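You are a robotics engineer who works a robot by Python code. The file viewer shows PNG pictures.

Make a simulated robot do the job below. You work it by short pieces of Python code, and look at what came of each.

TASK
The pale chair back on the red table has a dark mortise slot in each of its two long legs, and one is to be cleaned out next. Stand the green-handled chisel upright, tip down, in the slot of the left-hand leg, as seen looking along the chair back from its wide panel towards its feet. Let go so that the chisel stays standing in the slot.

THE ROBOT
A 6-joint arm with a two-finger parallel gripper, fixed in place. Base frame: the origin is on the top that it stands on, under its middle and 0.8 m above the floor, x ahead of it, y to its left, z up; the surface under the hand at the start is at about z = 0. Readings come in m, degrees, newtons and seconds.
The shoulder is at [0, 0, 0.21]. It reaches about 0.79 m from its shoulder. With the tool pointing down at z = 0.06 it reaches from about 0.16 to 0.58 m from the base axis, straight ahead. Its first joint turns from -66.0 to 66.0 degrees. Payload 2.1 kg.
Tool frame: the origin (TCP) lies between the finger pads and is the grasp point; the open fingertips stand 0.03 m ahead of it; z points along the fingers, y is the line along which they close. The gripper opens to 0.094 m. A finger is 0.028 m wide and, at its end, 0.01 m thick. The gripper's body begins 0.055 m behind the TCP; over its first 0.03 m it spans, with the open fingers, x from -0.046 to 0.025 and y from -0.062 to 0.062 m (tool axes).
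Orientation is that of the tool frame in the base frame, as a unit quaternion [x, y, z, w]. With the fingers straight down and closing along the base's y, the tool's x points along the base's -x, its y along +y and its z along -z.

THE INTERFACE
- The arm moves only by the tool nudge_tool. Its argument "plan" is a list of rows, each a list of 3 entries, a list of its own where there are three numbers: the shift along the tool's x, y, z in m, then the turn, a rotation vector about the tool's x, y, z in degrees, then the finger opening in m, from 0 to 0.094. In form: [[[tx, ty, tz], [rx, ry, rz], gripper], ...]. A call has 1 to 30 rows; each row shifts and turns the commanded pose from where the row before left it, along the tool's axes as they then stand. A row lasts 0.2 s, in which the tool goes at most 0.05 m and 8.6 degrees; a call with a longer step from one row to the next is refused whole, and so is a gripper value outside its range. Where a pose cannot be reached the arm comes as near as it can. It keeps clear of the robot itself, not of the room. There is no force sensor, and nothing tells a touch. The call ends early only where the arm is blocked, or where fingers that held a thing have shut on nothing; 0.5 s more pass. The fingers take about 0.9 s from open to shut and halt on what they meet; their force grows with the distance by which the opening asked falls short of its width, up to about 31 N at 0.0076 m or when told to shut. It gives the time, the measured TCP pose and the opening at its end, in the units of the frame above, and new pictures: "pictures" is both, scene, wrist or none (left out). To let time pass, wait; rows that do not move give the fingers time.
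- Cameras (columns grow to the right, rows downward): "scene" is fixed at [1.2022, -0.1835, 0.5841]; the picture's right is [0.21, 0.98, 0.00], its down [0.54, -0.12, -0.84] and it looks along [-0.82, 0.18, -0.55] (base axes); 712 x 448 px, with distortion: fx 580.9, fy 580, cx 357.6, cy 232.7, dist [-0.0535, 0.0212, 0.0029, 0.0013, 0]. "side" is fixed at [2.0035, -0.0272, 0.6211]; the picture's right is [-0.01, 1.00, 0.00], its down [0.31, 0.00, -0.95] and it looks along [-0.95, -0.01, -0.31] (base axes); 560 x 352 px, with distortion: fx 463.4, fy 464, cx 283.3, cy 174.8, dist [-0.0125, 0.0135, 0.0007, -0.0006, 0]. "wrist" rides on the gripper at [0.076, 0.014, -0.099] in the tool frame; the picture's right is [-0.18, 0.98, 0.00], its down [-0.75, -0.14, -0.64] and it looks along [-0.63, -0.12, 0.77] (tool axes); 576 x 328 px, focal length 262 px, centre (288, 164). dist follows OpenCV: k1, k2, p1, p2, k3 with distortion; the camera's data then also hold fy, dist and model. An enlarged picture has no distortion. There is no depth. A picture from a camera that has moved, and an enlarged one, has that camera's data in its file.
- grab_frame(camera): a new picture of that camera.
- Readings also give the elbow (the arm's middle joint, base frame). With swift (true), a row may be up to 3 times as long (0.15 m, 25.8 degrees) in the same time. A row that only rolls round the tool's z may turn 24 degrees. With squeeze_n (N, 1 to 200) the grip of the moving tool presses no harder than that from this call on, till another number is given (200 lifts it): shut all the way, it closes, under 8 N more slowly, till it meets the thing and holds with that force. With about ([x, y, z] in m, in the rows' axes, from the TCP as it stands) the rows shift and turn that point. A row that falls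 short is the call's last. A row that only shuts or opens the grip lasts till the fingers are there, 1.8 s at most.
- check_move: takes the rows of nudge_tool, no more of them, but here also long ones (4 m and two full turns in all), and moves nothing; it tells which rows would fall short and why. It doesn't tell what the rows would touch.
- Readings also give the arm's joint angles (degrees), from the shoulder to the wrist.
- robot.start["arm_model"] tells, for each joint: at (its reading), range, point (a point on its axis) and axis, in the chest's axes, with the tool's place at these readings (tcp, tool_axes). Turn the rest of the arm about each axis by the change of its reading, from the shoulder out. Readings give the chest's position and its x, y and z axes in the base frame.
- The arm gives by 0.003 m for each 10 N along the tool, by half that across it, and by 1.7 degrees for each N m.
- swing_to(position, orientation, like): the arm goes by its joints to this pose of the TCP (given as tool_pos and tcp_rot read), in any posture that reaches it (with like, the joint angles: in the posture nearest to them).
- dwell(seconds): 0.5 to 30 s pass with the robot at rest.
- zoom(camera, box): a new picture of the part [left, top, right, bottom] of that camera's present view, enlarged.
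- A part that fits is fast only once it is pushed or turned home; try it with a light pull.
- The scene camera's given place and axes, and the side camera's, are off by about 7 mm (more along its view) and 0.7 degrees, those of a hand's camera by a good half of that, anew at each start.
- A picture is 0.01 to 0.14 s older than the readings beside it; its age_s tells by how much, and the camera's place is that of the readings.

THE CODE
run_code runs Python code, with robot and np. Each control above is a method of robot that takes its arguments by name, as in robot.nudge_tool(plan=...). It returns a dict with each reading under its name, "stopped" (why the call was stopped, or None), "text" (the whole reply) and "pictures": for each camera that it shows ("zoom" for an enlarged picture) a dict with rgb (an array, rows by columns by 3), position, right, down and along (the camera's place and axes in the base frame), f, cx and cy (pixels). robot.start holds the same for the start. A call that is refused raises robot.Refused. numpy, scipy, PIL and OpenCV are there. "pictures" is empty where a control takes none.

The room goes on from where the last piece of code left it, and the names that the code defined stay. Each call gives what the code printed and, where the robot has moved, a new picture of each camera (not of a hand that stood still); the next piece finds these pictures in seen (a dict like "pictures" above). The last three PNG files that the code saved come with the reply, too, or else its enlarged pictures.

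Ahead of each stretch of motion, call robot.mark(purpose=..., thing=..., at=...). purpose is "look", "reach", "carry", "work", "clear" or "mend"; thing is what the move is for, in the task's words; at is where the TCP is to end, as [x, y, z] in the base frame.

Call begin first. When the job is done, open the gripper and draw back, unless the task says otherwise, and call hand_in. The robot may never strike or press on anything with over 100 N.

Request:
begin()

```text
The code runs in /workdir/runs/start0.
t: 0.0
tool_pos: [0.2612, -0.2331, 0.2767]
tcp_rot: [0.0, 1.0, -0.001, 0.0]
width: 0.0937
joint angles: [41.9, 0.1, 0.0, 87.1, -0.1, 89.9, -41.8]
elbow: [0.0008, -0.0012, 0.4601]
chest position: [0.0001, 0.0007, 0.2099]
chest axes: [[1.0, 0.0, 0.0], [0.0, 1.0, 0.0], [0.0, 0.0, 1.0]]
at 0 s; pictures: scene, wrist, side
```

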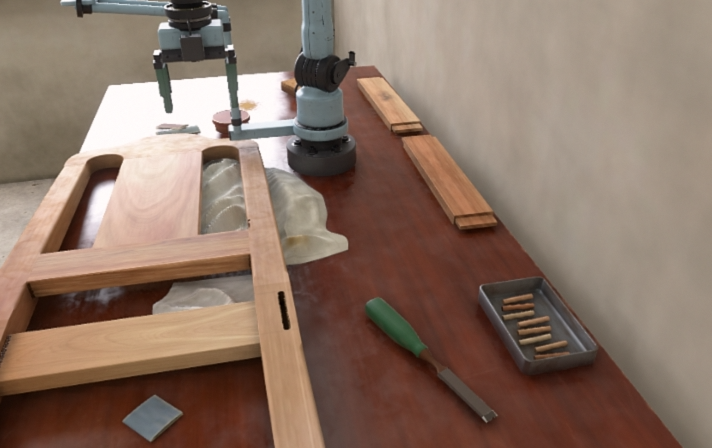

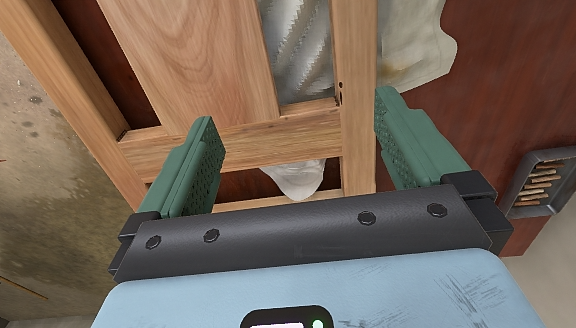

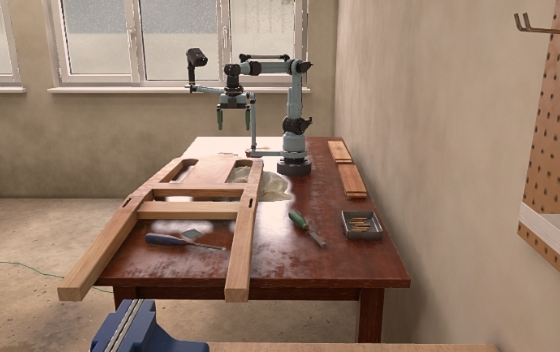

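```python
print(robot.start.keys())
for k,v in robot.start.items():
    if k!='pictures': print(k, v)
for c,p in robot.start['pictures'].items():
    print(c, {k:(v if k!='rgb' else v.shape) for k,v in p.items()})
from PIL import Image
def save(p,n): Image.fromarray(np.asarray(p['rgb']).astype(np.uint8)).save(n)
z1=robot.zoom(camera='scene',box=[350,280,520,435])['pictures']['zoom']; save(z1,'z1.png')
z2=robot.zoom(camera='scene',box=[235,270,335,350])['pictures']['zoom']; save(z2,'z2.png')
z3=robot.zoom(camera='side',box=[40,130,400,330])['pictures']['zoom']; save(z3,'z3.png')
for p in (z1,z2,z3): print({k:(v if k!='rgb' else v.shape) for k,v in p.items()})
```

```text
dict_keys(['stopped', 'text', 't', 'tool_pos', 'tcp_rot', 'width', 'joint angles', 'elbow', 'chest position', 'chest axes', 'pictures', 'arm_model'])
stopped None
text t: 0.0
tool_pos: [0.2612, -0.2331, 0.2767]
tcp_rot: [0.0, 1.0, -0.001, 0.0]
width: 0.0937
joint angles: [41.9, 0.1, 0.0, 87.1, -0.1, 89.9, -41.8]
elbow: [0.0008, -0.0012, 0.4601]
chest position: [0.0001, 0.0007, 0.2099]
chest axes: [[1.0, 0.0, 0.0], [0.0, 1.0, 0.0], [0.0, 0.0, 1.0]]
t 0.0
tool_pos [0.2612, -0.2331, 0.2767]
tcp_rot [0.0, 1.0, -0.001, 0.0]
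width 0.0937
joint angles [41.9, 0.1, 0.0, 87.1, -0.1, 89.9, -41.8]
elbow [0.0008, -0.0012, 0.4601]
chest position [0.0001, 0.0007, 0.2099]
chest axes [[1.0, 0.0, 0.0], [0.0, 1.0, 0.0], [0.0, 0.0, 1.0]]
arm_model {'at': [41.86, 0.06, 0.0, 87.11, -0.1, 89.92, -41.83], 'range': [[-64.0, 64.0], [-52.0, 84.0], [0.0, 0.0], [28.0, 167.0], [-164.0, 164.0], [-115.0, 115.0], [-172.0, 172.0]], 'point': [[0.0, 0.0, -0.11], [0.0, 0.0, 0.0], [0.0001, -0.0001, 0.075], [0.0002, -0.0002, 0.25], [0.1862, -0.1668, 0.2626], [0.2606, -0.2335, 0.2626], [0.2606, -0.2336, 0.2016]], 'axis': [[0.0, 0.0, -1.0], [0.0, 0.0, 0.0], [0.0, 0.0, 0.0], [0.0, 0.0, 0.0], [0.7448, -0.6673, 0.0], [0.6673, 0.7448, -0.0018], [-0.0002, -0.0022, -1.0]], 'slides': [False, False, False, False, False, False, False], 'tcp': [0.2606, -0.2339, 0.0666], 'tool_axes': [[-1.0, 0.0004, 0.0002], [0.0004, 1.0, -0.0022], [-0.0002, -0.0022, -1.0]]}
scene {'position': array([ 1.2022, -0.1835,  0.5841]), 'right': array([0.2097, 0.9778, 0.    ]), 'down': array([ 0.5376, -0.1153, -0.8353]), 'along': array([-0.8167,  0.1752, -0.5498]), 'f': 580.9, 'cx': 357.6, 'cy': 232.7, 'fy': 580.0, 'dist': array([-0.0535,  0.0212,  0.0029,  0.0013,  0.    ]), 'model': 'radial', 'age_s': 0.066, 'rgb': (448, 712, 3)}
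wrist {'position': array([ 0.1847, -0.2202,  0.3742]), 'right': array([ 0.185 ,  0.9827, -0.0019]), 'down': array([ 0.7533, -0.1405,  0.6424]), 'along': array([ 0.6311, -0.1203, -0.7663]), 'f': 261.5, 'cx': 288.0, 'cy': 164.0, 'age_s': 0.025, 'rgb': (328, 576, 3)}
side {'position': array([ 2.0035, -0.0272,  0.6211]), 'right': array([-0.0132,  0.9999,  0.    ]), 'down': array([ 0.3075,  0.0041, -0.9516]), 'along': array([-0.9515, -0.0125, -0.3075]), 'f': 463.4, 'cx': 283.3, 'cy': 174.8, 'fy': 464.0, 'dist': array([-0.0125,  0.0135,  0.0007, -0.0006,  0.    ]), 'model': 'radial', 'age_s': 0.101, 'rgb': (352, 560, 3)}
{'position': array([ 1.2022, -0.1835,  0.5841]), 'right': array([0.2097, 0.9778, 0.    ]), 'down': array([ 0.5376, -0.1153, -0.8353]), 'along': array([-0.8167,  0.1752, -0.5498]), 'f': 1668.2, 'cx': 132.4, 'cy': -136.1, 'age_s': 0.066, 'rgb': (449, 712, 3)}
{'position': array([ 1.2022, -0.1835,  0.5841]), 'right': array([0.2097, 0.9778, 0.    ]), 'down': array([ 0.5376, -0.1153, -0.8353]), 'along': array([-0.8167,  0.1752, -0.5498]), 'f': 3243.6, 'cx': 762.8, 'cy': -208.7, 'age_s': 0.066, 'rgb': (449, 712, 3)}
{'position': array([ 2.0035, -0.0272,  0.6211]), 'right': array([-0.0132,  0.9999,  0.    ]), 'down': array([ 0.3075,  0.0041, -0.9516]), 'along': array([-0.9515, -0.0125, -0.3075]), 'f': 719.6, 'cx': 378.3, 'cy': 89.3, 'age_s': 0.101, 'rgb': (350, 560, 3)}
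at 0 s; pictures: z1.png, z2.png, z3.png
```

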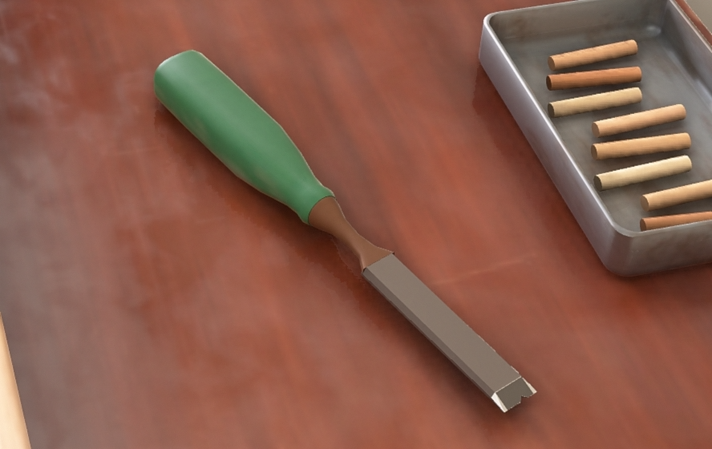

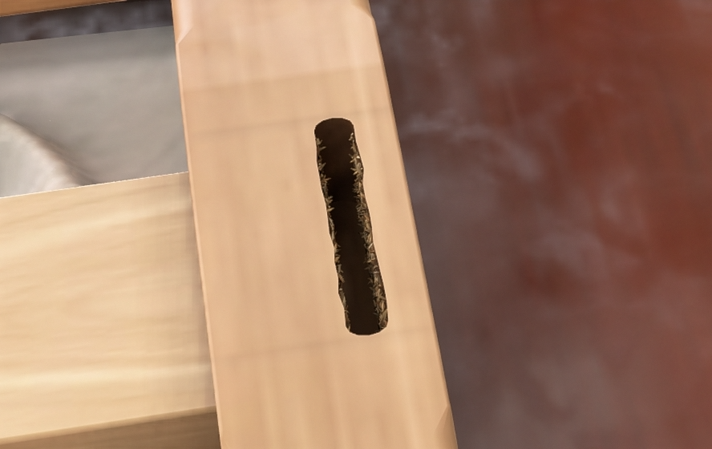

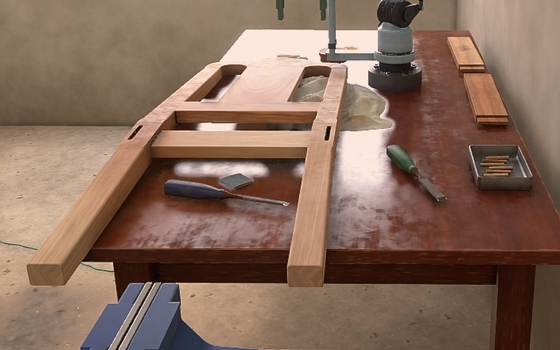

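```python
z4=robot.zoom(camera='side',box=[265,200,350,255])['pictures']['zoom']; save(z4,'z4.png')
z5=robot.zoom(camera='side',box=[205,170,295,226])['pictures']['zoom']; save(z5,'z5.png')
z6=robot.zoom(camera='side',box=[170,35,350,185])['pictures']['zoom']; save(z6,'z6.png')
for p in (z4,z5,z6): print({k:(v if k!='rgb' else v.shape) for k,v in p.items()})
```

```text
{'position': array([ 2.0035, -0.0272,  0.6211]), 'right': array([-0.0132,  0.9999,  0.    ]), 'down': array([ 0.3075,  0.0041, -0.9516]), 'along': array([-0.9515, -0.0125, -0.3075]), 'f': 2952.4, 'cx': 125.6, 'cy': -160.6, 'age_s': 0.101, 'rgb': (350, 560, 3)}
{'position': array([ 2.0035, -0.0272,  0.6211]), 'right': array([-0.0132,  0.9999,  0.    ]), 'down': array([ 0.3075,  0.0041, -0.9516]), 'along': array([-0.9515, -0.0125, -0.3075]), 'f': 2882.0, 'cx': 487.1, 'cy': 30.8, 'age_s': 0.101, 'rgb': (350, 560, 3)}
{'position': array([ 2.0035, -0.0272,  0.6211]), 'right': array([-0.0132,  0.9999,  0.    ]), 'down': array([ 0.3075,  0.0041, -0.9516]), 'along': array([-0.9515, -0.0125, -0.3075]), 'f': 1080.5, 'cx': 334.2, 'cy': 326.2, 'age_s': 0.101, 'rgb': (350, 560, 3)}
at 0 s; pictures: z4.png, z5.png, z6.png
```

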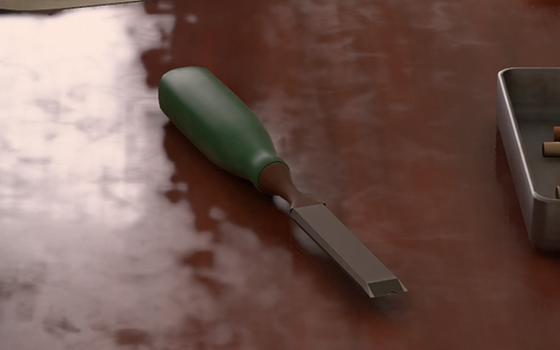

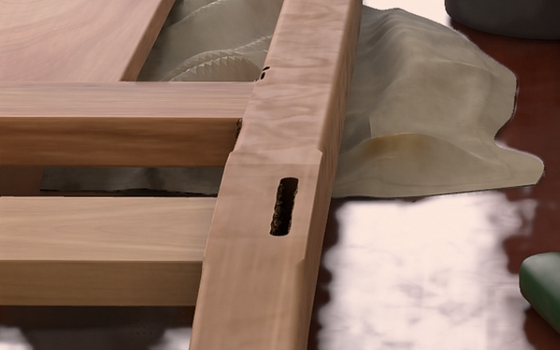

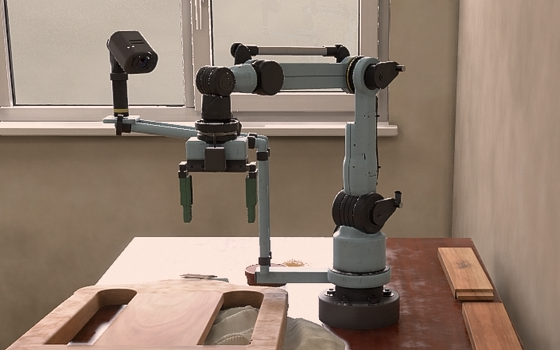

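```python
import cv2
from scipy.spatial.transform import Rotation as Rot
def ray(p,uv):
    if 'dist' in p:
        K=np.array([[p['f'],0,p['cx']],[0,p.get('fy',p['f']),p['cy']],[0,0,1]])
        xy=cv2.undistortPoints(np.array([[uv]],float),K,np.array(p['dist']))[0,0]
    else: xy=np.array([(uv[0]-p['cx'])/p['f'],(uv[1]-p['cy'])/p['f']])
    d=xy[0]*np.array(p['right'])+xy[1]*np.array(p['down'])+np.array(p['along'])
    return np.array(p['position'],float),d/np.linalg.norm(d)
def tri(*obs):
    A=np.zeros((3,3));b=np.zeros(3);rs=[]
    for p,uv in obs:
        o,d=ray(p,uv);M=np.eye(3)-np.outer(d,d);A+=M;b+=M@o;rs.append((o,M))
    x=np.linalg.solve(A,b)
    return x.round(4),[round(float(np.linalg.norm(M@(x-o))),4) for o,M in rs]
def onz(p,uv,z):
    o,d=ray(p,uv);return (o+d*(z-o[2])/d[2]).round(4)
def proj(p,X):
    d=np.array(X)-p['position'];c=np.array([d@p['right'],d@p['down'],d@p['along']])
    if 'dist' in p:
        K=np.array([[p['f'],0,p['cx']],[0,p.get('fy',p['f']),p['cy']],[0,0,1]])
        return cv2.projectPoints(c[None],np.zeros(3),np.zeros(3),K,np.array(p['dist']))[0][0,0]
    return np.array([p['cx']+p['f']*c[0]/c[2],p['cy']+p['f']*c[1]/c[2]])
S=robot.start['pictures']['scene'];D=robot.start['pictures']['side'];W0=robot.start['pictures']['wrist']
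print('tipL',tri((z1,(504,412)),(z4,(371,297))))
print('tipR',tri((z1,(537,391)),(z4,(407,291))))
print('shL',tri((z1,(363,270)),(z4,(292,209))))
print('shR',tri((z1,(393,252)),(z4,(325,203))))
print('ferr',tri((z1,(321,209)),(z4,(273,176))))
print('butt',tri((z1,(177,70)),(z4,(183,82))))
print('slot far',tri((z2,(333,118)),(z5,(290,177))))
print('slot near',tri((z2,(367,335)),(z5,(279,236))))
print('post bottom',tri((S,(235,132)),(z6,(263,277))))
print('finger R',tri((S,(168,112)),(z6,(188,222))))
z7=robot.zoom(camera='scene',box=[60,0,380,190])['pictures']['zoom']; save(z7,'z7.png')
z8=robot.zoom(camera='side',box=[180,40,320,140])['pictures']['zoom']; save(z8,'z8.png')
```

```text
tipL (array([0.7863, 0.0669, 0.0079]), [0.002, 0.002])
tipR (array([0.7793, 0.0843, 0.0078]), [0.0015, 0.0015])
shL (array([0.7014, 0.0338, 0.0116]), [0.0026, 0.0026])
shR (array([0.6939, 0.0505, 0.0117]), [0.0022, 0.0022])
ferr (array([0.6595, 0.0266, 0.0103]), [0.0021, 0.0021])
butt (array([ 0.5519, -0.018 ,  0.0154]), [0.0026, 0.0026])
slot far (array([ 0.5623, -0.1538,  0.0719]), [0.0023, 0.0023])
slot near (array([ 0.6393, -0.1537,  0.069 ]), [0.0026, 0.0026])
post bottom (array([-0.043 , -0.1967,  0.0592]), [0.0031, 0.0031])
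finger R (array([ 0.2822, -0.2922,  0.2409]), [0.0046, 0.0046])
at 0 s; pictures: z7.png, z8.png
```

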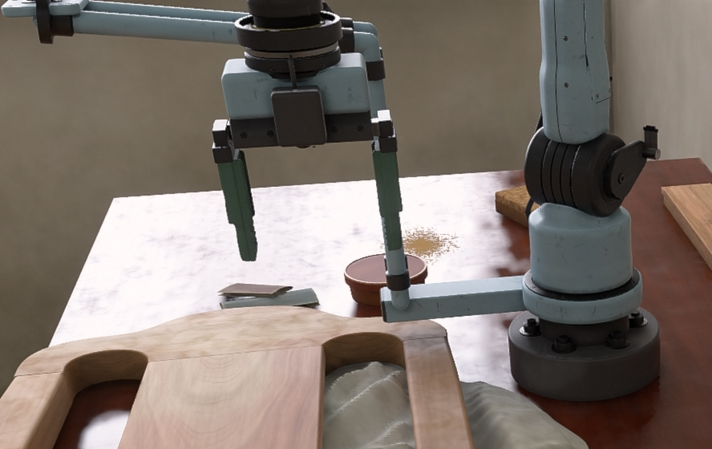

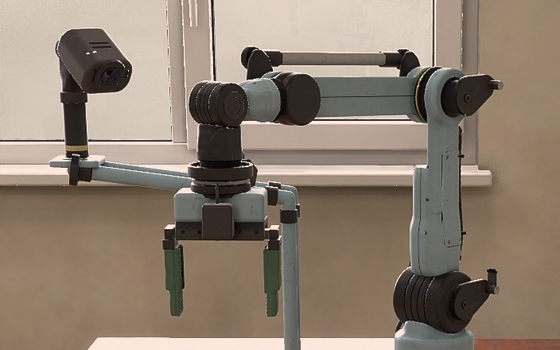

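```python
w1=robot.zoom(camera='wrist',box=[250,50,470,200])['pictures']['zoom']; save(w1,'w1.png')
s1=robot.zoom(camera='scene',box=[190,190,360,320])['pictures']['zoom']; save(s1,'s1.png')
w2=robot.zoom(camera='wrist',box=[80,90,260,230])['pictures']['zoom']; save(w2,'w2.png')
```

```text
at 0 s; pictures: w1.png, s1.png, w2.png
```

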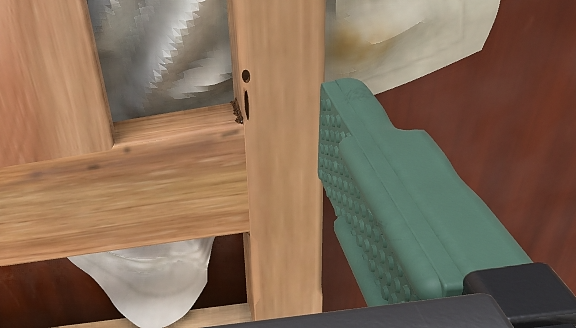

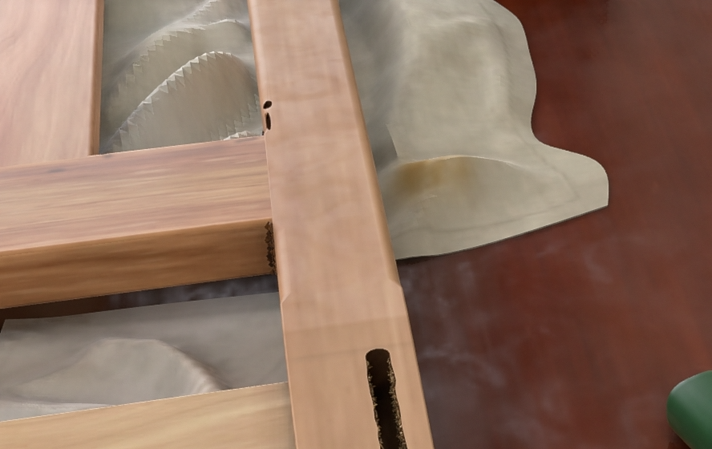

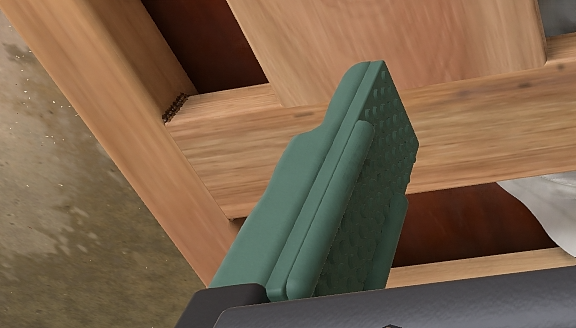

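```python
for n,o in dict(hole=[(w1,(246,76)),(s1,(267.5,105)),(z5,(267,68))],hole2=[(w1,(247,104)),(s1,(268,121)),(z5,(263,75))],cloth=[(w1,(482,50)),(s1,(608,206)),(z5,(537,184))],railc=[(w1,(248,211)),(s1,(272,218)),(z5,(241,118))]).items():
    print(n,tri(*o),tri(*o[:2]),tri(*o[1:]),tri(o[0],o[2]))
a=robot.zoom(camera='scene',box=[270,80,380,185])['pictures']['zoom']; save(a,'a.png'); s2=a
a=robot.zoom(camera='side',box=[255,125,335,180])['pictures']['zoom']; save(a,'b.png'); d2=a
a=robot.zoom(camera='scene',box=[268,286,300,334])['pictures']['zoom']; s3=a
im=(np.clip(a['rgb']/255.,0,1)**0.5*255).astype(np.uint8); Image.fromarray(im).resize((1424,898),Image.LANCZOS).save('c.png'); print(a['f'],a['cx'],a['cy'])
```

```text
hole (array([ 0.332 , -0.1844,  0.0539]), [0.0044, 0.0055, 0.0023]) (array([ 0.3325, -0.1845,  0.0516]), [0.0047, 0.0047]) (array([ 0.3437, -0.186 ,  0.0592]), [0.0032, 0.0032]) (array([ 0.3305, -0.1822,  0.0561]), [0.0019, 0.0019])
hole2 (array([ 0.3491, -0.1851,  0.0552]), [0.0046, 0.0054, 0.0023]) (array([ 0.3497, -0.185 ,  0.0529]), [0.0047, 0.0047]) (array([ 0.3612, -0.1867,  0.0607]), [0.0031, 0.0031]) (array([ 0.3475, -0.183 ,  0.0573]), [0.0021, 0.0021])
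cloth (array([ 0.3699, -0.0192, -0.0062]), [0.003, 0.0047, 0.0019]) (array([ 0.3702, -0.0193, -0.0077]), [0.0038, 0.0038]) (array([ 0.3758, -0.0211, -0.0038]), [0.0031, 0.0031]) (array([ 0.3688, -0.0177, -0.0043]), [0.0008, 0.0008])
railc (array([ 0.4303, -0.1892,  0.0547]), [0.0051, 0.0054, 0.0042]) (array([ 0.4316, -0.1883,  0.0511]), [0.0043, 0.0043]) (array([ 0.4531, -0.1903,  0.0663]), [0.0022, 0.0022]) (array([ 0.4267, -0.1878,  0.0578]), [0.0031, 0.0031])
5409.8 1042.6 -497.2
at 0 s; pictures: a.png, b.png, c.png
```

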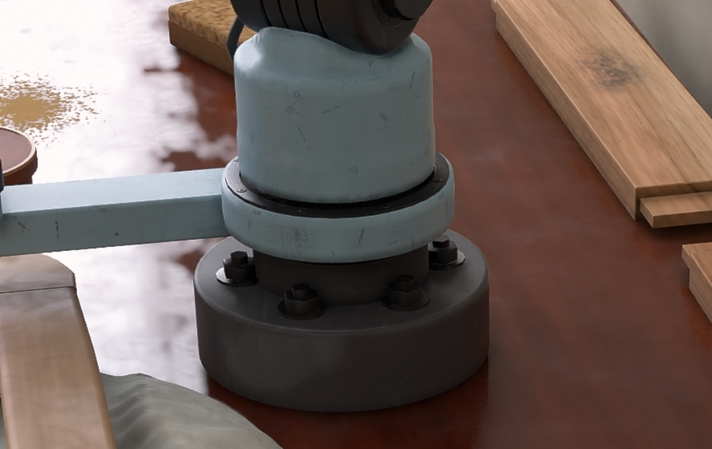

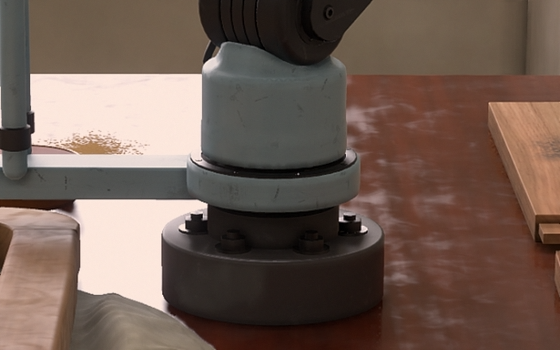

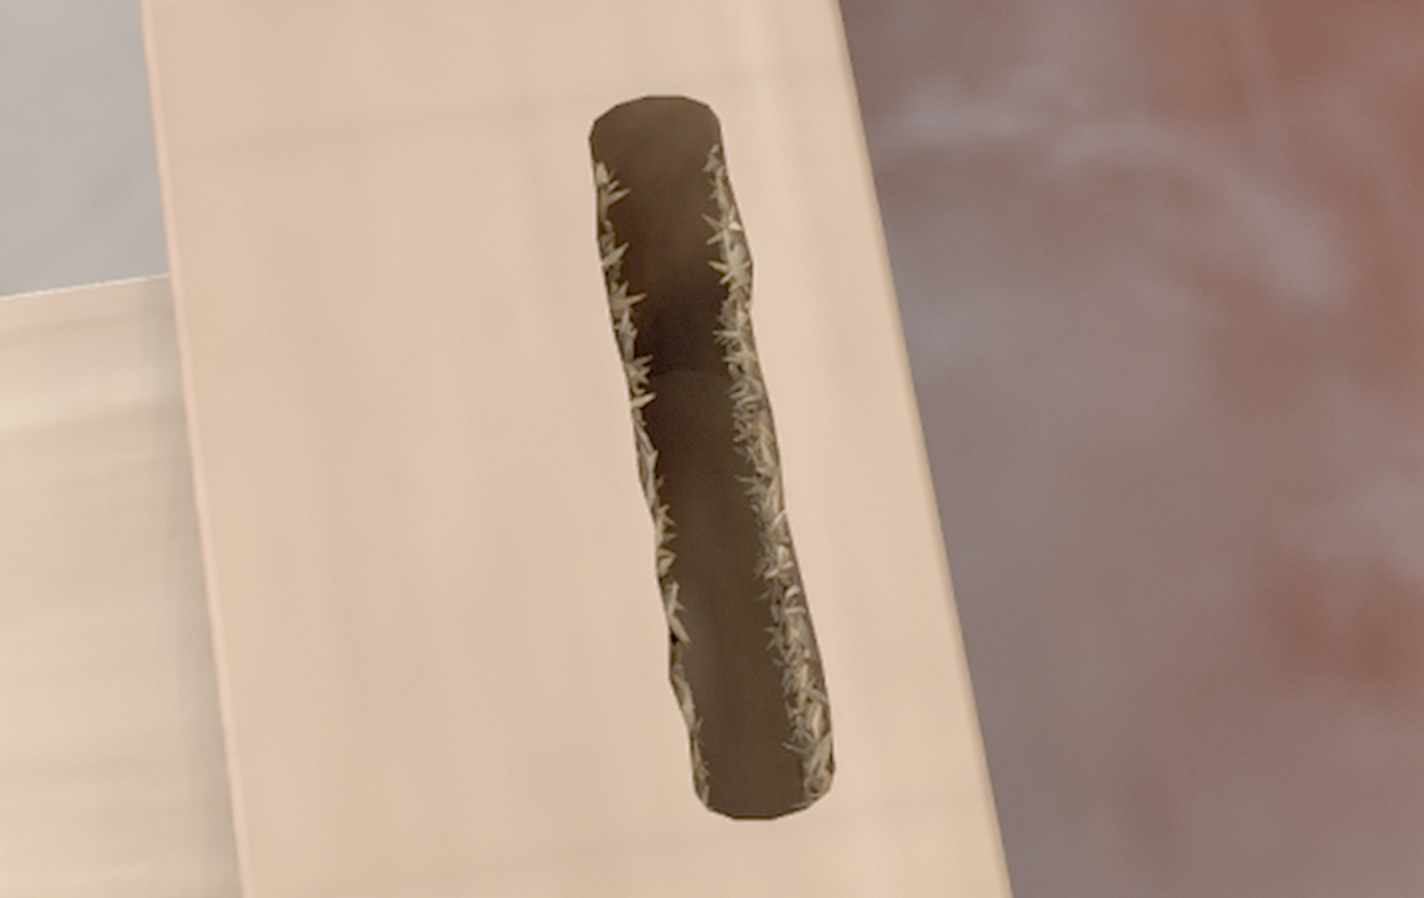

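```python
def Z(cam,box,name,g=1.0,sc=1):
    a=robot.zoom(camera=cam,box=[int(round(b)) for b in box])['pictures']['zoom']
    im=Image.fromarray((np.clip(a['rgb']/255.,0,1)**g*255).astype(np.uint8))
    if sc!=1: im=im.resize((im.width*sc,im.height*sc),Image.LANCZOS)
    im.save(name); return a
s4=Z('scene',[140,15,260,120],'a.png',0.7,2)
d4=Z('side',[205,80,265,138],'b.png',0.7,2)
w3=Z('wrist',[470,130,576,270],'c.png',0.8,2)
```

```text
at 0 s; pictures: a.png, b.png, c.png
```

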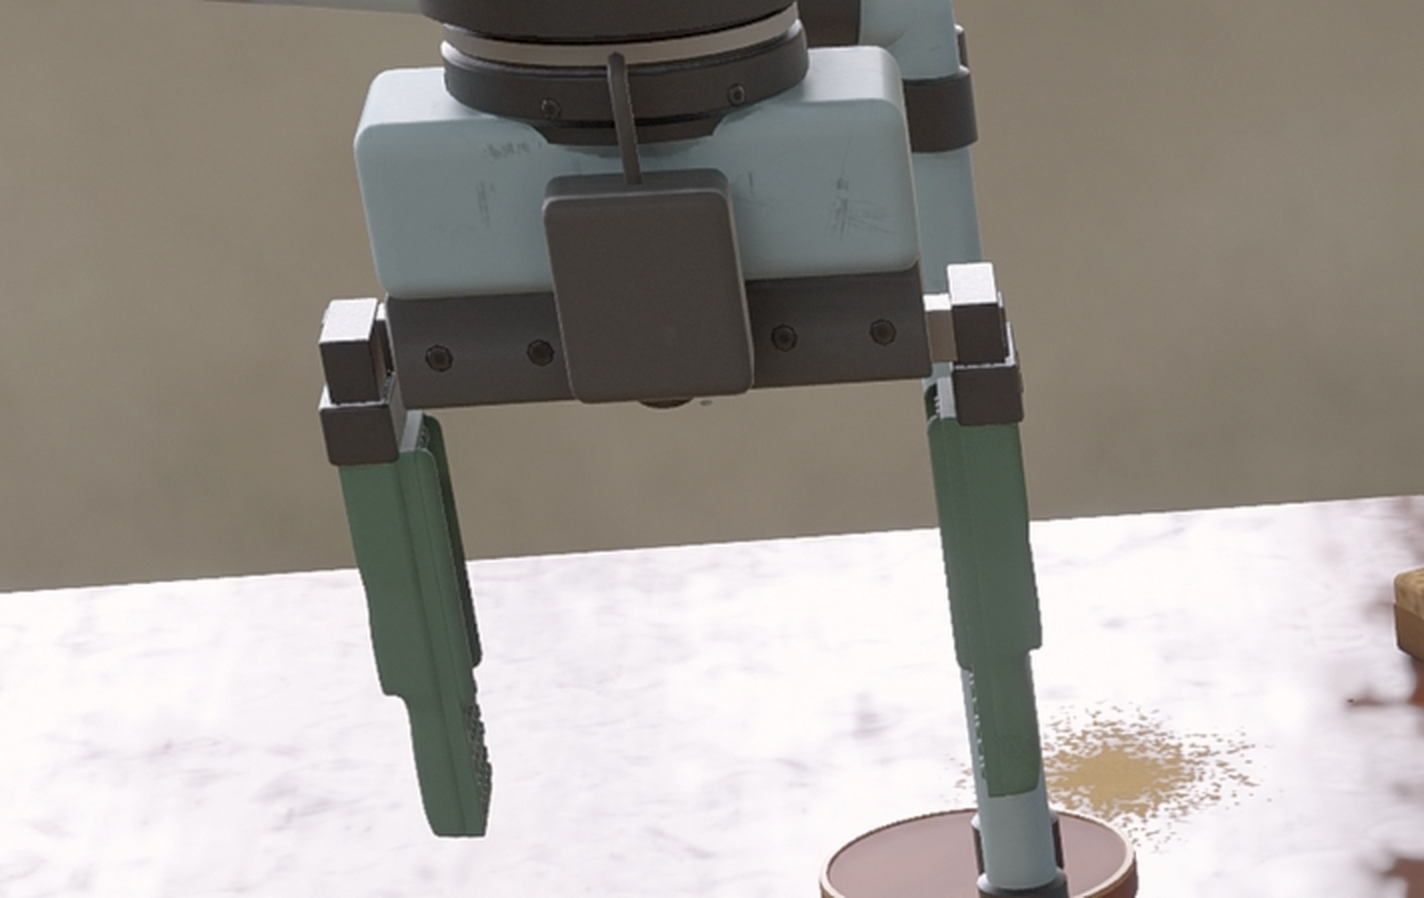

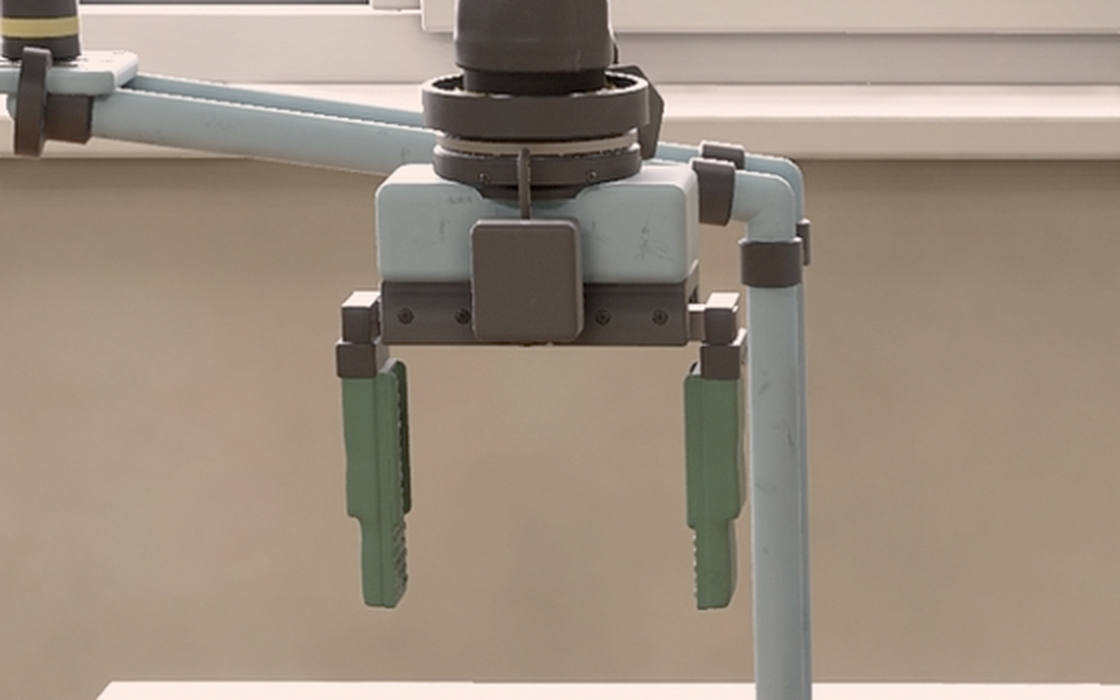

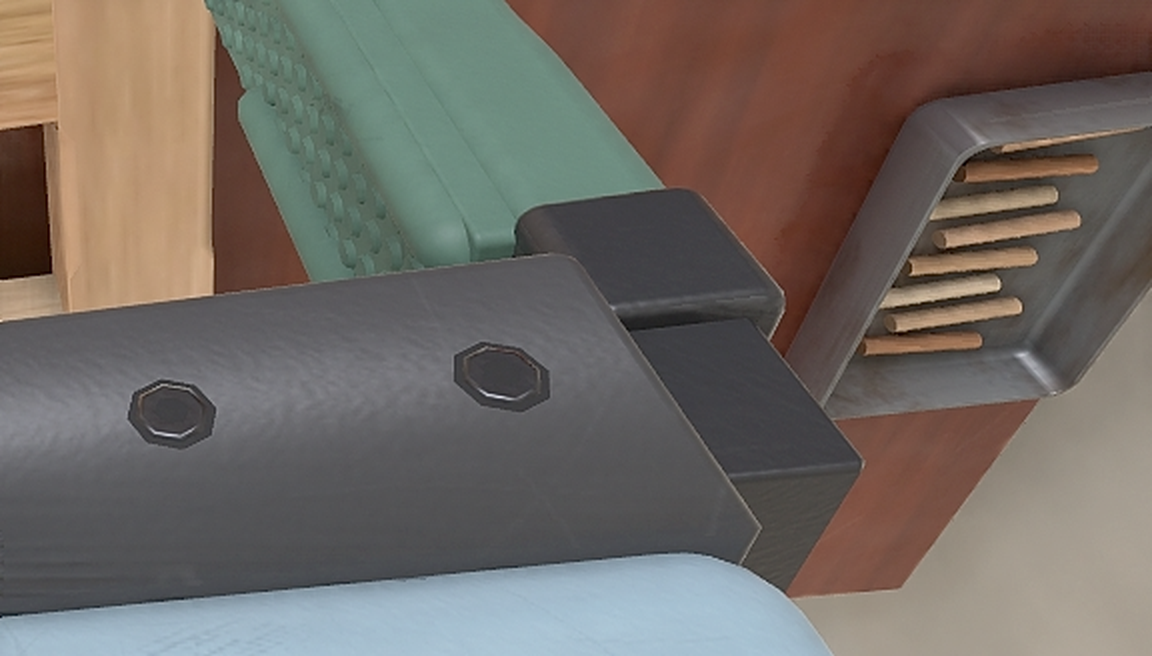

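```python
d5=Z('side',[370,255,430,300],'a.png',0.6,2)
d6=Z('side',[335,203,390,245],'b.png',0.7,2)
d7=Z('side',[232,190,270,222],'c.png',0.7,2)
```

```text
at 0 s; pictures: a.png, b.png, c.png
```

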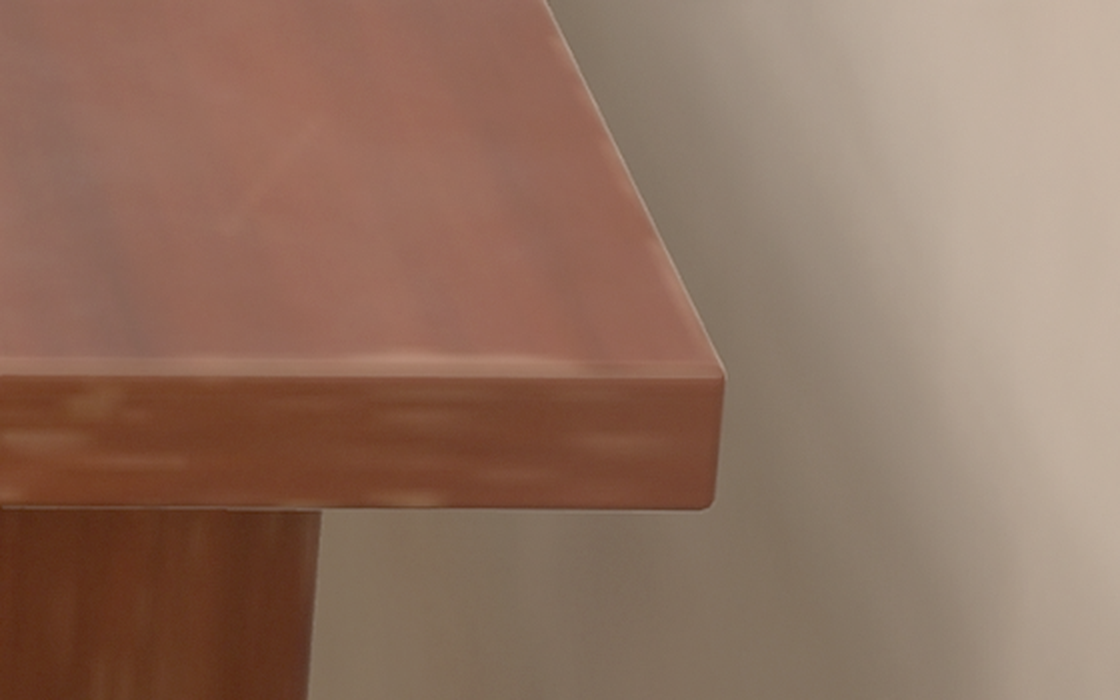

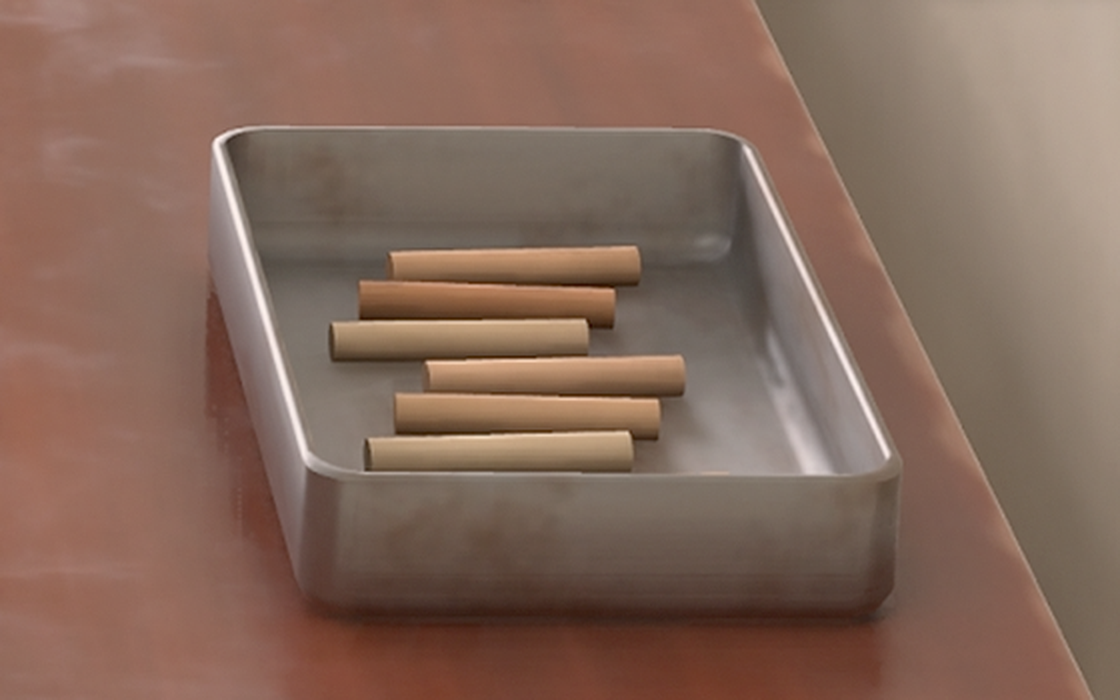

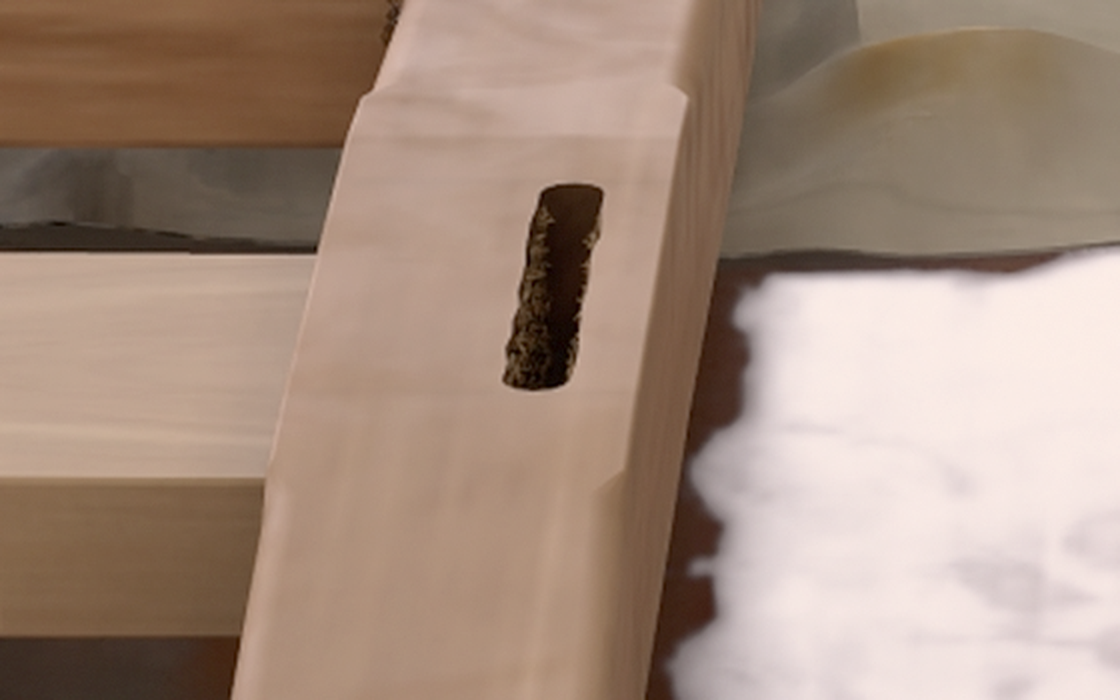

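```python
from scipy.optimize import least_squares
def pose(r): return (np.array(r['tool_pos'],float),Rot.from_quat(r['tcp_rot']).as_matrix(),r['width'])
P0=pose(robot.start)
def kind(p):
    if np.linalg.norm(p['position']-S['position'])<1e-3: return 0
    if np.linalg.norm(p['position']-D['position'])<1e-3: return 1
    return 2
def corr(p,c):
    k=kind(p);c=c[6*k:6*k+6]
    M=np.array([p['right'],p['down'],p['along']]).T
    M2=M@Rot.from_rotvec(c[3:]).as_matrix()
    q={k_:v for k_,v in p.items() if k_!='rgb'}
    q['position']=p['position']+M@c[:3];q['right'],q['down'],q['along']=M2.T
    return q
h=lambda u,v:((u-0.5)/2,(v-0.5)/2)
WP=dict(
 hole=[(w1,(246,76)),(s1,(267.5,105)),(z5,(267,68))],
 hole2=[(w1,(247,104)),(s1,(268,121)),(z5,(263,75))],
 cloth=[(w1,(482,50)),(s1,(608,206)),(z5,(537,184))],
 tipL=[(z1,(504,412)),(z4,(371,297))],tipR=[(z1,(537,391)),(z4,(407,291))],
 shL=[(z1,(363,270)),(z4,(292,209))],shR=[(z1,(393,252)),(z4,(325,203))],
 ferr=[(z1,(321,209)),(z4,(273,176))],
 slotA=[(s3,h(662,96)),(d7,h(574,184))],slotB=[(s3,h(757,820)),(d7,h(532,390))],
 d2R=[(w3,h(1097,163)),(z1,(640,73)),(d6,h(614,307))],
 d3R=[(w3,h(1056,194)),(z1,(640,94)),(d6,h(587,338))],
 d4R=[(w3,h(1079,218)),(z1,(683,111)),(d6,h(683,375))],
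 d4L=[(w3,h(938,241)),(z1,(596,129)),(d6,h(427,379))],
 d5L=[(w3,h(911,267)),(z1,(594,152)),(d6,h(396,412))],
 d5R=[(w3,h(1035,256)),(z1,(688,140)),(d6,h(659,418))],
 d6R=[(w3,h(999,283)),(z1,(689,163)),(d6,h(631,451))],
 d7L=[(w3,h(891,323)),(z1,(645,202))],
 corner=[(w3,h(903,587)),(d5,h(725,373))])
ZC=dict(corner=(0,0.001),cloth=(0.001,0.001),d4L=(0.006,0.002))
# tool points: functions of params t=[xs,y1,y2,zs,xt] and width
TP=[]
def screw(sx,i): return lambda t,w:np.array([sx*t[0],[-t[1],-t[2],t[2],t[1]][i],t[3]])
def ftip(sx,sy): return lambda t,w:np.array([sx*t[4],sy*(w/2+t[5]),t[6]])
for i,uv in enumerate([(439,358),(540,352),(784,338),(882,332)]): TP.append((s4,h(*uv),P0,screw(-1,i)))
for i,uv in enumerate([(405,316),(463,316),(602,317),(660,317)]): TP.append((d4,h(*uv),P0,screw(-1,i)))
TP+=[(W0,(153,242),P0,screw(1,0)),(W0,(211,235),P0,screw(1,1)),(w3,h(171,413),P0,screw(1,2)),(w3,h(502,376),P0,screw(1,3))]
TP+=[(s4,h(484,835),P0,ftip(-1,-1)),(s4,h(990,796),P0,ftip(-1,1)),(d4,h(396,606),P0,ftip(-1,-1)),(d4,h(698,608),P0,ftip(-1,1)),(w2,(384,61),P0,ftip(1,-1)),(w1,(322,83),P0,ftip(1,1))]
CIRC=[(s2,(208,375)),(s2,(345,411)),(s2,(440,395)),(s2,(486,359)),(d2,(166,299)),(d2,(272,324)),(d2,(378,300))]
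SIL=[(s2,(195,290)),(s2,(489,290)),(d2,(161,245)),(d2,(384,245))]
def solve(verbose=True):
    names=list(WP)
    x0=np.r_[np.zeros(18),[0.02,0.04,0.022,-0.065,0.008,0.001,0.03],0.078,np.concatenate([tri(*WP[n])[0] for n in names])]
    def res(x,lab=None):
        c=x[:18];t=x[18:25];R=x[25];X=x[26:].reshape(-1,3);r=[]
        sg=np.array([.005,.005,.009,.008,.008,.008]*2+[.003,.003,.004,.005,.005,.005])
        r+=list(c/sg);r+=[(t[5]-0.001)/0.001,(t[6]-0.03)/0.001]
        for n,Xi in zip(names,X):
            for p,uv in WP[n]:
                q=corr(p,c);dist=np.linalg.norm(Xi-q['position']);s=np.hypot(1.0,p['f']*0.0004/dist)
                e=(proj(q,Xi)-uv)/s;r+=list(e)
                if lab is not None: lab.append((n,kind(p),e.round(1)))
            if n in ZC: r.append((Xi[2]-ZC[n][0])/ZC[n][1])
        for p,uv,P,fn in TP:
            q=corr(p,c);Xi=P[0]+P[1]@fn(t,P[2]);dist=np.linalg.norm(Xi-q['position']);s=np.hypot(1.0,p['f']*0.0008/dist)
            e=(proj(q,Xi)-uv)/s;r+=list(e)
            if lab is not None: lab.append(('tool',kind(p),e.round(1)))
        for p,uv in CIRC:
            o,d=ray(corr(p,c),uv);Y=o-d*o[2]/d[2];r.append((np.hypot(*Y[:2])-R)/0.002)
        for p,uv in SIL:
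            o,d=ray(corr(p,c),uv);r.append((abs(o[0]*d[1]-o[1]*d[0])/np.hypot(*d[:2])-R)/0.0006)
        return np.array(r)
    s=least_squares(res,x0,x_scale=0.01);cov=np.linalg.inv(s.jac.T@s.jac);sd=np.sqrt(np.diag(cov))
    X=dict(zip(names,s.x[26:].reshape(-1,3)))
    if verbose:
        print('cost',s.cost,len(s.fun));print(s.x[:18].reshape(3,6).round(4));print(s.x[18:26].round(4))
        for n,e in zip(names,sd[26:].reshape(-1,3)): print(n,X[n].round(4),e.round(4))
        lab=[];res(s.x,lab);print([l for l in lab if np.abs(l[2]).max()>1.8])
    return s.x[:18],s.x[18:25],X
C,T,X=solve()
```

```text
cost 18.676712621720007 166
[[ 0.0045 -0.0037  0.004   0.0071  0.0023  0.0066]
 [-0.0018 -0.0041  0.0016  0.0009  0.0036  0.0026]
 [-0.0024  0.0015 -0.009  -0.0054  0.004  -0.0006]]
[ 0.0236  0.0392  0.0215 -0.0623  0.0128  0.0009  0.031   0.0785]
hole [ 0.3286 -0.1801  0.0615] [0.0015 0.0006 0.001 ]
hole2 [ 0.3458 -0.1808  0.0628] [0.0015 0.0006 0.001 ]
cloth [ 0.3674 -0.0148  0.0009] [0.0017 0.0009 0.0007]
tipL [0.7801 0.0711 0.0117] [0.0027 0.0017 0.0014]
tipR [0.7732 0.0886 0.0117] [0.0027 0.0017 0.0014]
shL [0.6948 0.0385 0.0157] [0.0028 0.0015 0.0015]
shR [0.6876 0.0552 0.0158] [0.0028 0.0015 0.0015]
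ferr [0.6528 0.0315 0.0144] [0.0028 0.0014 0.0015]
slotA [ 0.553  -0.1479  0.0755] [0.003  0.0009 0.0015]
slotB [ 0.6302 -0.1492  0.0724] [0.003  0.001  0.0016]
d2R [0.5874 0.2304 0.0081] [0.0023 0.0016 0.0009]
d3R [0.6031 0.2224 0.0082] [0.0023 0.0016 0.0009]
d4R [0.6198 0.2383 0.0078] [0.0023 0.0017 0.0009]
d4L [0.6238 0.1876 0.0082] [0.0023 0.0016 0.0008]
d5L [0.6382 0.1802 0.0081] [0.0023 0.0016 0.0009]
d5R [0.6407 0.2301 0.0081] [0.0023 0.0017 0.0009]
d6R [0.6562 0.2223 0.0082] [0.0024 0.0017 0.0009]
d7L [0.6768 0.1876 0.0079] [0.0024 0.0017 0.0011]
corner [ 9.379e-01  2.908e-01 -8.000e-04] [0.0031 0.0023 0.0009]
[]
at 0 s; pictures: none, as the robot has not moved
```

```python
def rect(p,o,ex,ey,xr,yr,res,C_=None):
    q=corr(p,C if C_ is None else C_)
    xs=np.arange(xr[0],xr[1],res);ys=np.arange(yr[1],yr[0],-res)
    Pw=np.array(o)+xs[None,:,None]*np.array(ex)+ys[:,None,None]*np.array(ey)-q['position']
    zc=Pw@q['along'];u=q['cx']+q['f']*(Pw@q['right'])/zc;v=q['cy']+q['f']*(Pw@q['down'])/zc
    im=cv2.remap(np.asarray(p['rgb']).astype(np.uint8),u.astype(np.float32),v.astype(np.float32),cv2.INTER_CUBIC)
    ov=im.copy()
    for x in np.arange(np.ceil(xr[0]*100),xr[1]*100):
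        i=int(round((x/100-xr[0])/res));cv2.line(ov,(i,0),(i,im.shape[0]),(255,255,255),1);cv2.putText(im,str(int(x)),(i+2,12),0,0.4,(255,255,0),1);cv2.putText(ov,str(int(x)),(i+2,12),0,0.4,(255,255,0),1)
    for y in np.arange(np.ceil(yr[0]*100),yr[1]*100):
        j=int(round((yr[1]-y/100)/res));cv2.line(ov,(0,j),(im.shape[1],j),(255,255,255),1);cv2.putText(im,str(int(y)),(2,j-2),0,0.4,(255,255,0),1);cv2.putText(ov,str(int(y)),(2,j-2),0,0.4,(255,255,0),1)
    return cv2.addWeighted(im,0.75,ov,0.25,0)
tip=(X['tipL']+X['tipR'])/2;ax=tip-X['ferr'];ax[2]=0;ax/=np.linalg.norm(ax);ay=np.cross([0,0,1],ax)
print(tip,np.degrees(np.arctan2(ax[1],ax[0])))
o=np.r_[tip[:2],0.0135]
Image.fromarray(np.vstack([rect(p,o,ax,ay,(-0.29,0.02),(-0.04,0.04),0.00025) for p in (z1,z4)])).save('a.png')
def Rgrasp(lam,ax):
    l=np.radians(lam);z=ax*np.sin(l)+np.array([0,0,-np.cos(l)]);y=np.cross([0,0,1],ax);return np.array([np.cross(y,z),y,z]).T
def Rplace(lam,phi):
    l=np.radians(lam);f=np.radians(phi);hz=np.array([np.sin(f),-np.cos(f),0]);z=hz*np.cos(l)+np.array([0,0,-np.sin(l)]);x=hz*np.sin(l)+np.array([0,0,np.cos(l)]);return np.array([x,np.cross(z,x),z]).T
def rows(p,R,poses):
    out=[]
    for q,Q,w in poses:
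        out.append([[float(v) for v in R.T@(q-p)],[float(v) for v in Rot.from_matrix(R.T@Q).as_rotvec(degrees=True)],float(w)]);p,R=q,Q
    return out
lam=15
Rg=Rgrasp(lam,ax);G=o-0.18*ax;pg=G-0.021*Rg[:,2];print(pg)
for xs_,phi in [(0.57,0),(0.575,3),(0.58,5),(0.59,8)]:
    Rp=Rplace(lam,phi);Gp=np.array([xs_,-0.148,0.047+0.18]);pp=Gp-0.021*Rp[:,2]
    r=robot.check_move(plan=rows(P0[0],P0[1],[(pg+[0,0,.08],Rg,.06),(pg,Rg,.06),(pg+[-.03,0,.12],Rg,.03),(pp+[0,0,.045],Rp,.03),(pp,Rp,.03),(pp-0.08*Rp[:,2]+[-0.01,0,0],Rp,.08)]))
    print(xs_,phi,np.linalg.norm(pp+[0,0,.045]-0.196*Rp[:,2]-[0,0,.21]),r['text'])
```

```text
[0.77662185 0.07987235 0.01166651] 21.32197989831297
[0.60387935 0.01244651 0.03378444]
0.57 0 0.5853699302077441 would fall short: row 4, 5, 6 (row 4: the arm is stretched; short by 0.134 m and 77.0 degrees; another posture of the arm reaches the last pose)
0.575 3 0.5795278847404742 would fall short: row 4, 5, 6 (row 4: the arm is stretched; short by 0.133 m and 78.0 degrees; another posture of the arm reaches the last pose)
0.58 5 0.577237172454191 would fall short: row 4, 5, 6 (row 4: the arm is stretched; short by 0.132 m and 78.0 degrees; another posture of the arm reaches the last pose)
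0.59 8 0.5762285852348065 would fall short: row 4, 5, 6 (row 4: the arm is stretched; short by 0.134 m and 80.0 degrees; another posture of the arm reaches the last pose)
at 0 s; pictures: scene, wrist, side, a.png
```

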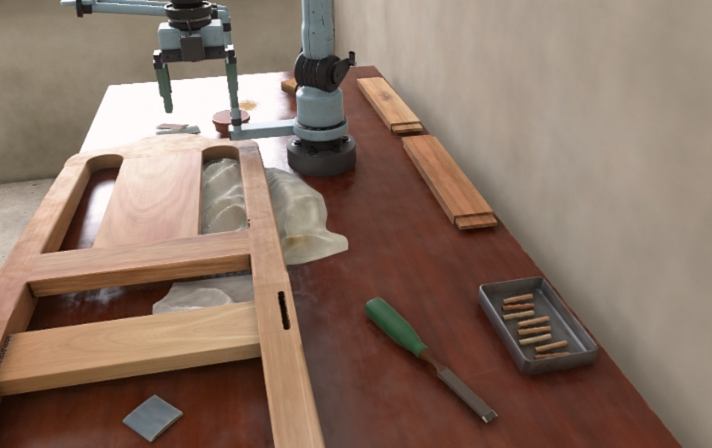

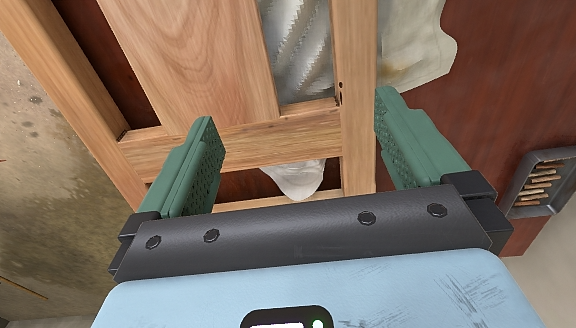

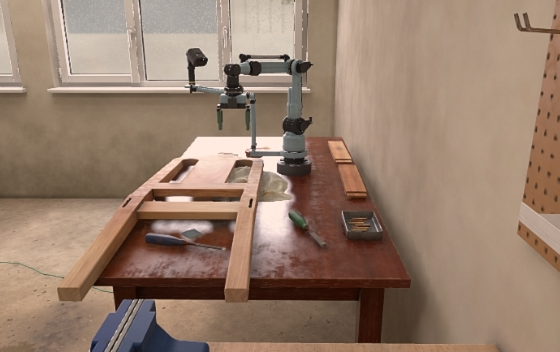

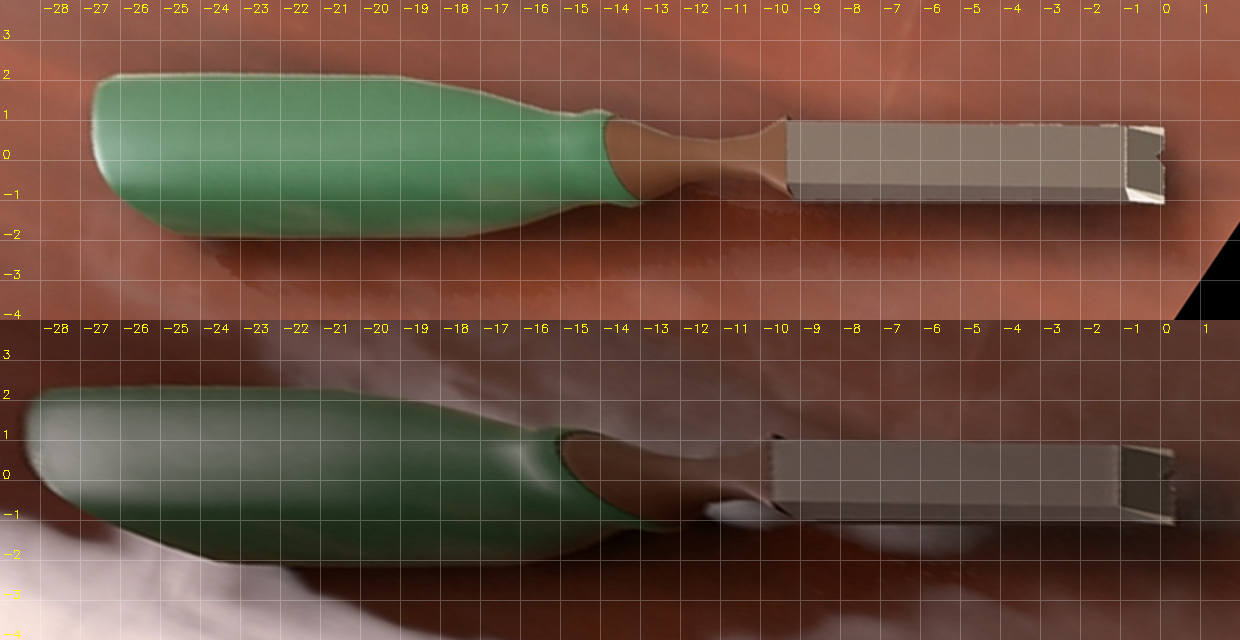

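```python
from scipy.spatial.transform import Slerp
LW=0.196
def slerp(R0,R1,s): return R0@Rot.from_rotvec(s*Rot.from_matrix(R0.T@R1).as_rotvec()).as_matrix()
def wpath(p0,R0,p1,R1,ss,w):
    a=p0-LW*R0[:,2];b=p1-LW*R1[:,2];out=[]
    for s in ss:
        R=slerp(R0,R1,s);out.append((a+(b-a)*s+LW*R[:,2],R,w))
    return out
for lam in (10,15):
  Rg=Rgrasp(lam,ax);G=o-0.2*ax;pg=G-0.021*Rg[:,2]
  for xs_,phi in [(0.568,0),(0.57,2),(0.575,3),(0.58,5),(0.59,8)]:
    Rp=Rplace(lam,phi);Gp=np.array([xs_,-0.148,0.047+0.2]);pp=Gp-0.021*Rp[:,2]
    pl=pg+[-.02,0,.12]
    r=robot.check_move(plan=rows(P0[0],P0[1],[(pg+[0,0,.08],Rg,.06),(pg,Rg,.06),(pl,Rg,.03)]+wpath(pl,Rg,pp+[0,0,.045],Rp,np.linspace(0,1,15)[1:],.03)+[(pp,Rp,.03),(pp-0.07*Rp[:,2],Rp,.08)]))
    print(lam,xs_,phi,round(np.linalg.norm(pp+[0,0,.045]-LW*Rp[:,2]-[0,0,.21]),4),round(np.linalg.norm(pp-(LW+.07)*Rp[:,2]-[0,0,.21]),4),r['text'])
Mw=P0[1].T@np.array([W0['right'],W0['down'],W0['along']]).T;tw=P0[1].T@(W0['position']-P0[0])
def wcam(p,R):
    M=R@Mw;return dict(position=p+R@tw,right=M[:,0],down=M[:,1],along=M[:,2],f=W0['f'],cx=288,cy=164)
Rg=Rgrasp(12,ax);G=o-0.2*ax;pg=G-0.021*Rg[:,2];pre=pg-0.08*Rg[:,2]
for s in (0.4,0.5,0.6,0.7,0.8,0.9,1):
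    p=P0[0]+(pre-P0[0])*s;R=slerp(P0[1],Rg,s);c=wcam(p,R)
    print(s,p.round(3),[proj(c,x).round() for x in (X['slotA'],X['slotB'],G,tip)])
```

```text
10 0.568 0 0.5842 0.5902 every row is in reach
10 0.57 2 0.5789 0.5826 every row is in reach
10 0.575 3 0.5801 0.5826 every row is in reach
10 0.58 5 0.5776 0.5778 every row is in reach
10 0.59 8 0.5764 0.5729 every row is in reach
15 0.568 0 0.5878 0.593 every row is in reach
15 0.57 2 0.5827 0.5857 every row is in reach
15 0.575 3 0.5839 0.5858 every row is in reach
15 0.58 5 0.5817 0.5812 every row is in reach
15 0.59 8 0.5807 0.5766 every row is in reach
0.4 [ 0.385 -0.14   0.211] [array([286., 181.]), array([287., 213.]), array([385., 163.]), array([400., 225.])]
0.5 [ 0.416 -0.117  0.194] [array([260., 171.]), array([263., 207.]), array([371., 155.]), array([386., 222.])]
0.6 [ 0.447 -0.094  0.178] [array([230., 158.]), array([237., 200.]), array([357., 145.]), array([372., 218.])]
0.7 [ 0.478 -0.07   0.162] [array([193., 142.]), array([205., 191.]), array([342., 134.]), array([358., 214.])]
0.8 [ 0.509 -0.047  0.145] [array([144., 120.]), array([167., 180.]), array([327., 119.]), array([345., 210.])]
0.9 [ 0.54  -0.024  0.129] [array([71., 87.]), array([117., 167.]), array([310., 101.]), array([330., 206.])]
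1 [ 0.571 -0.     0.112] [array([-52.,  29.]), array([ 45., 147.]), array([290.,  76.]), array([316., 201.])]
at 0 s; pictures: scene, wrist, side
```

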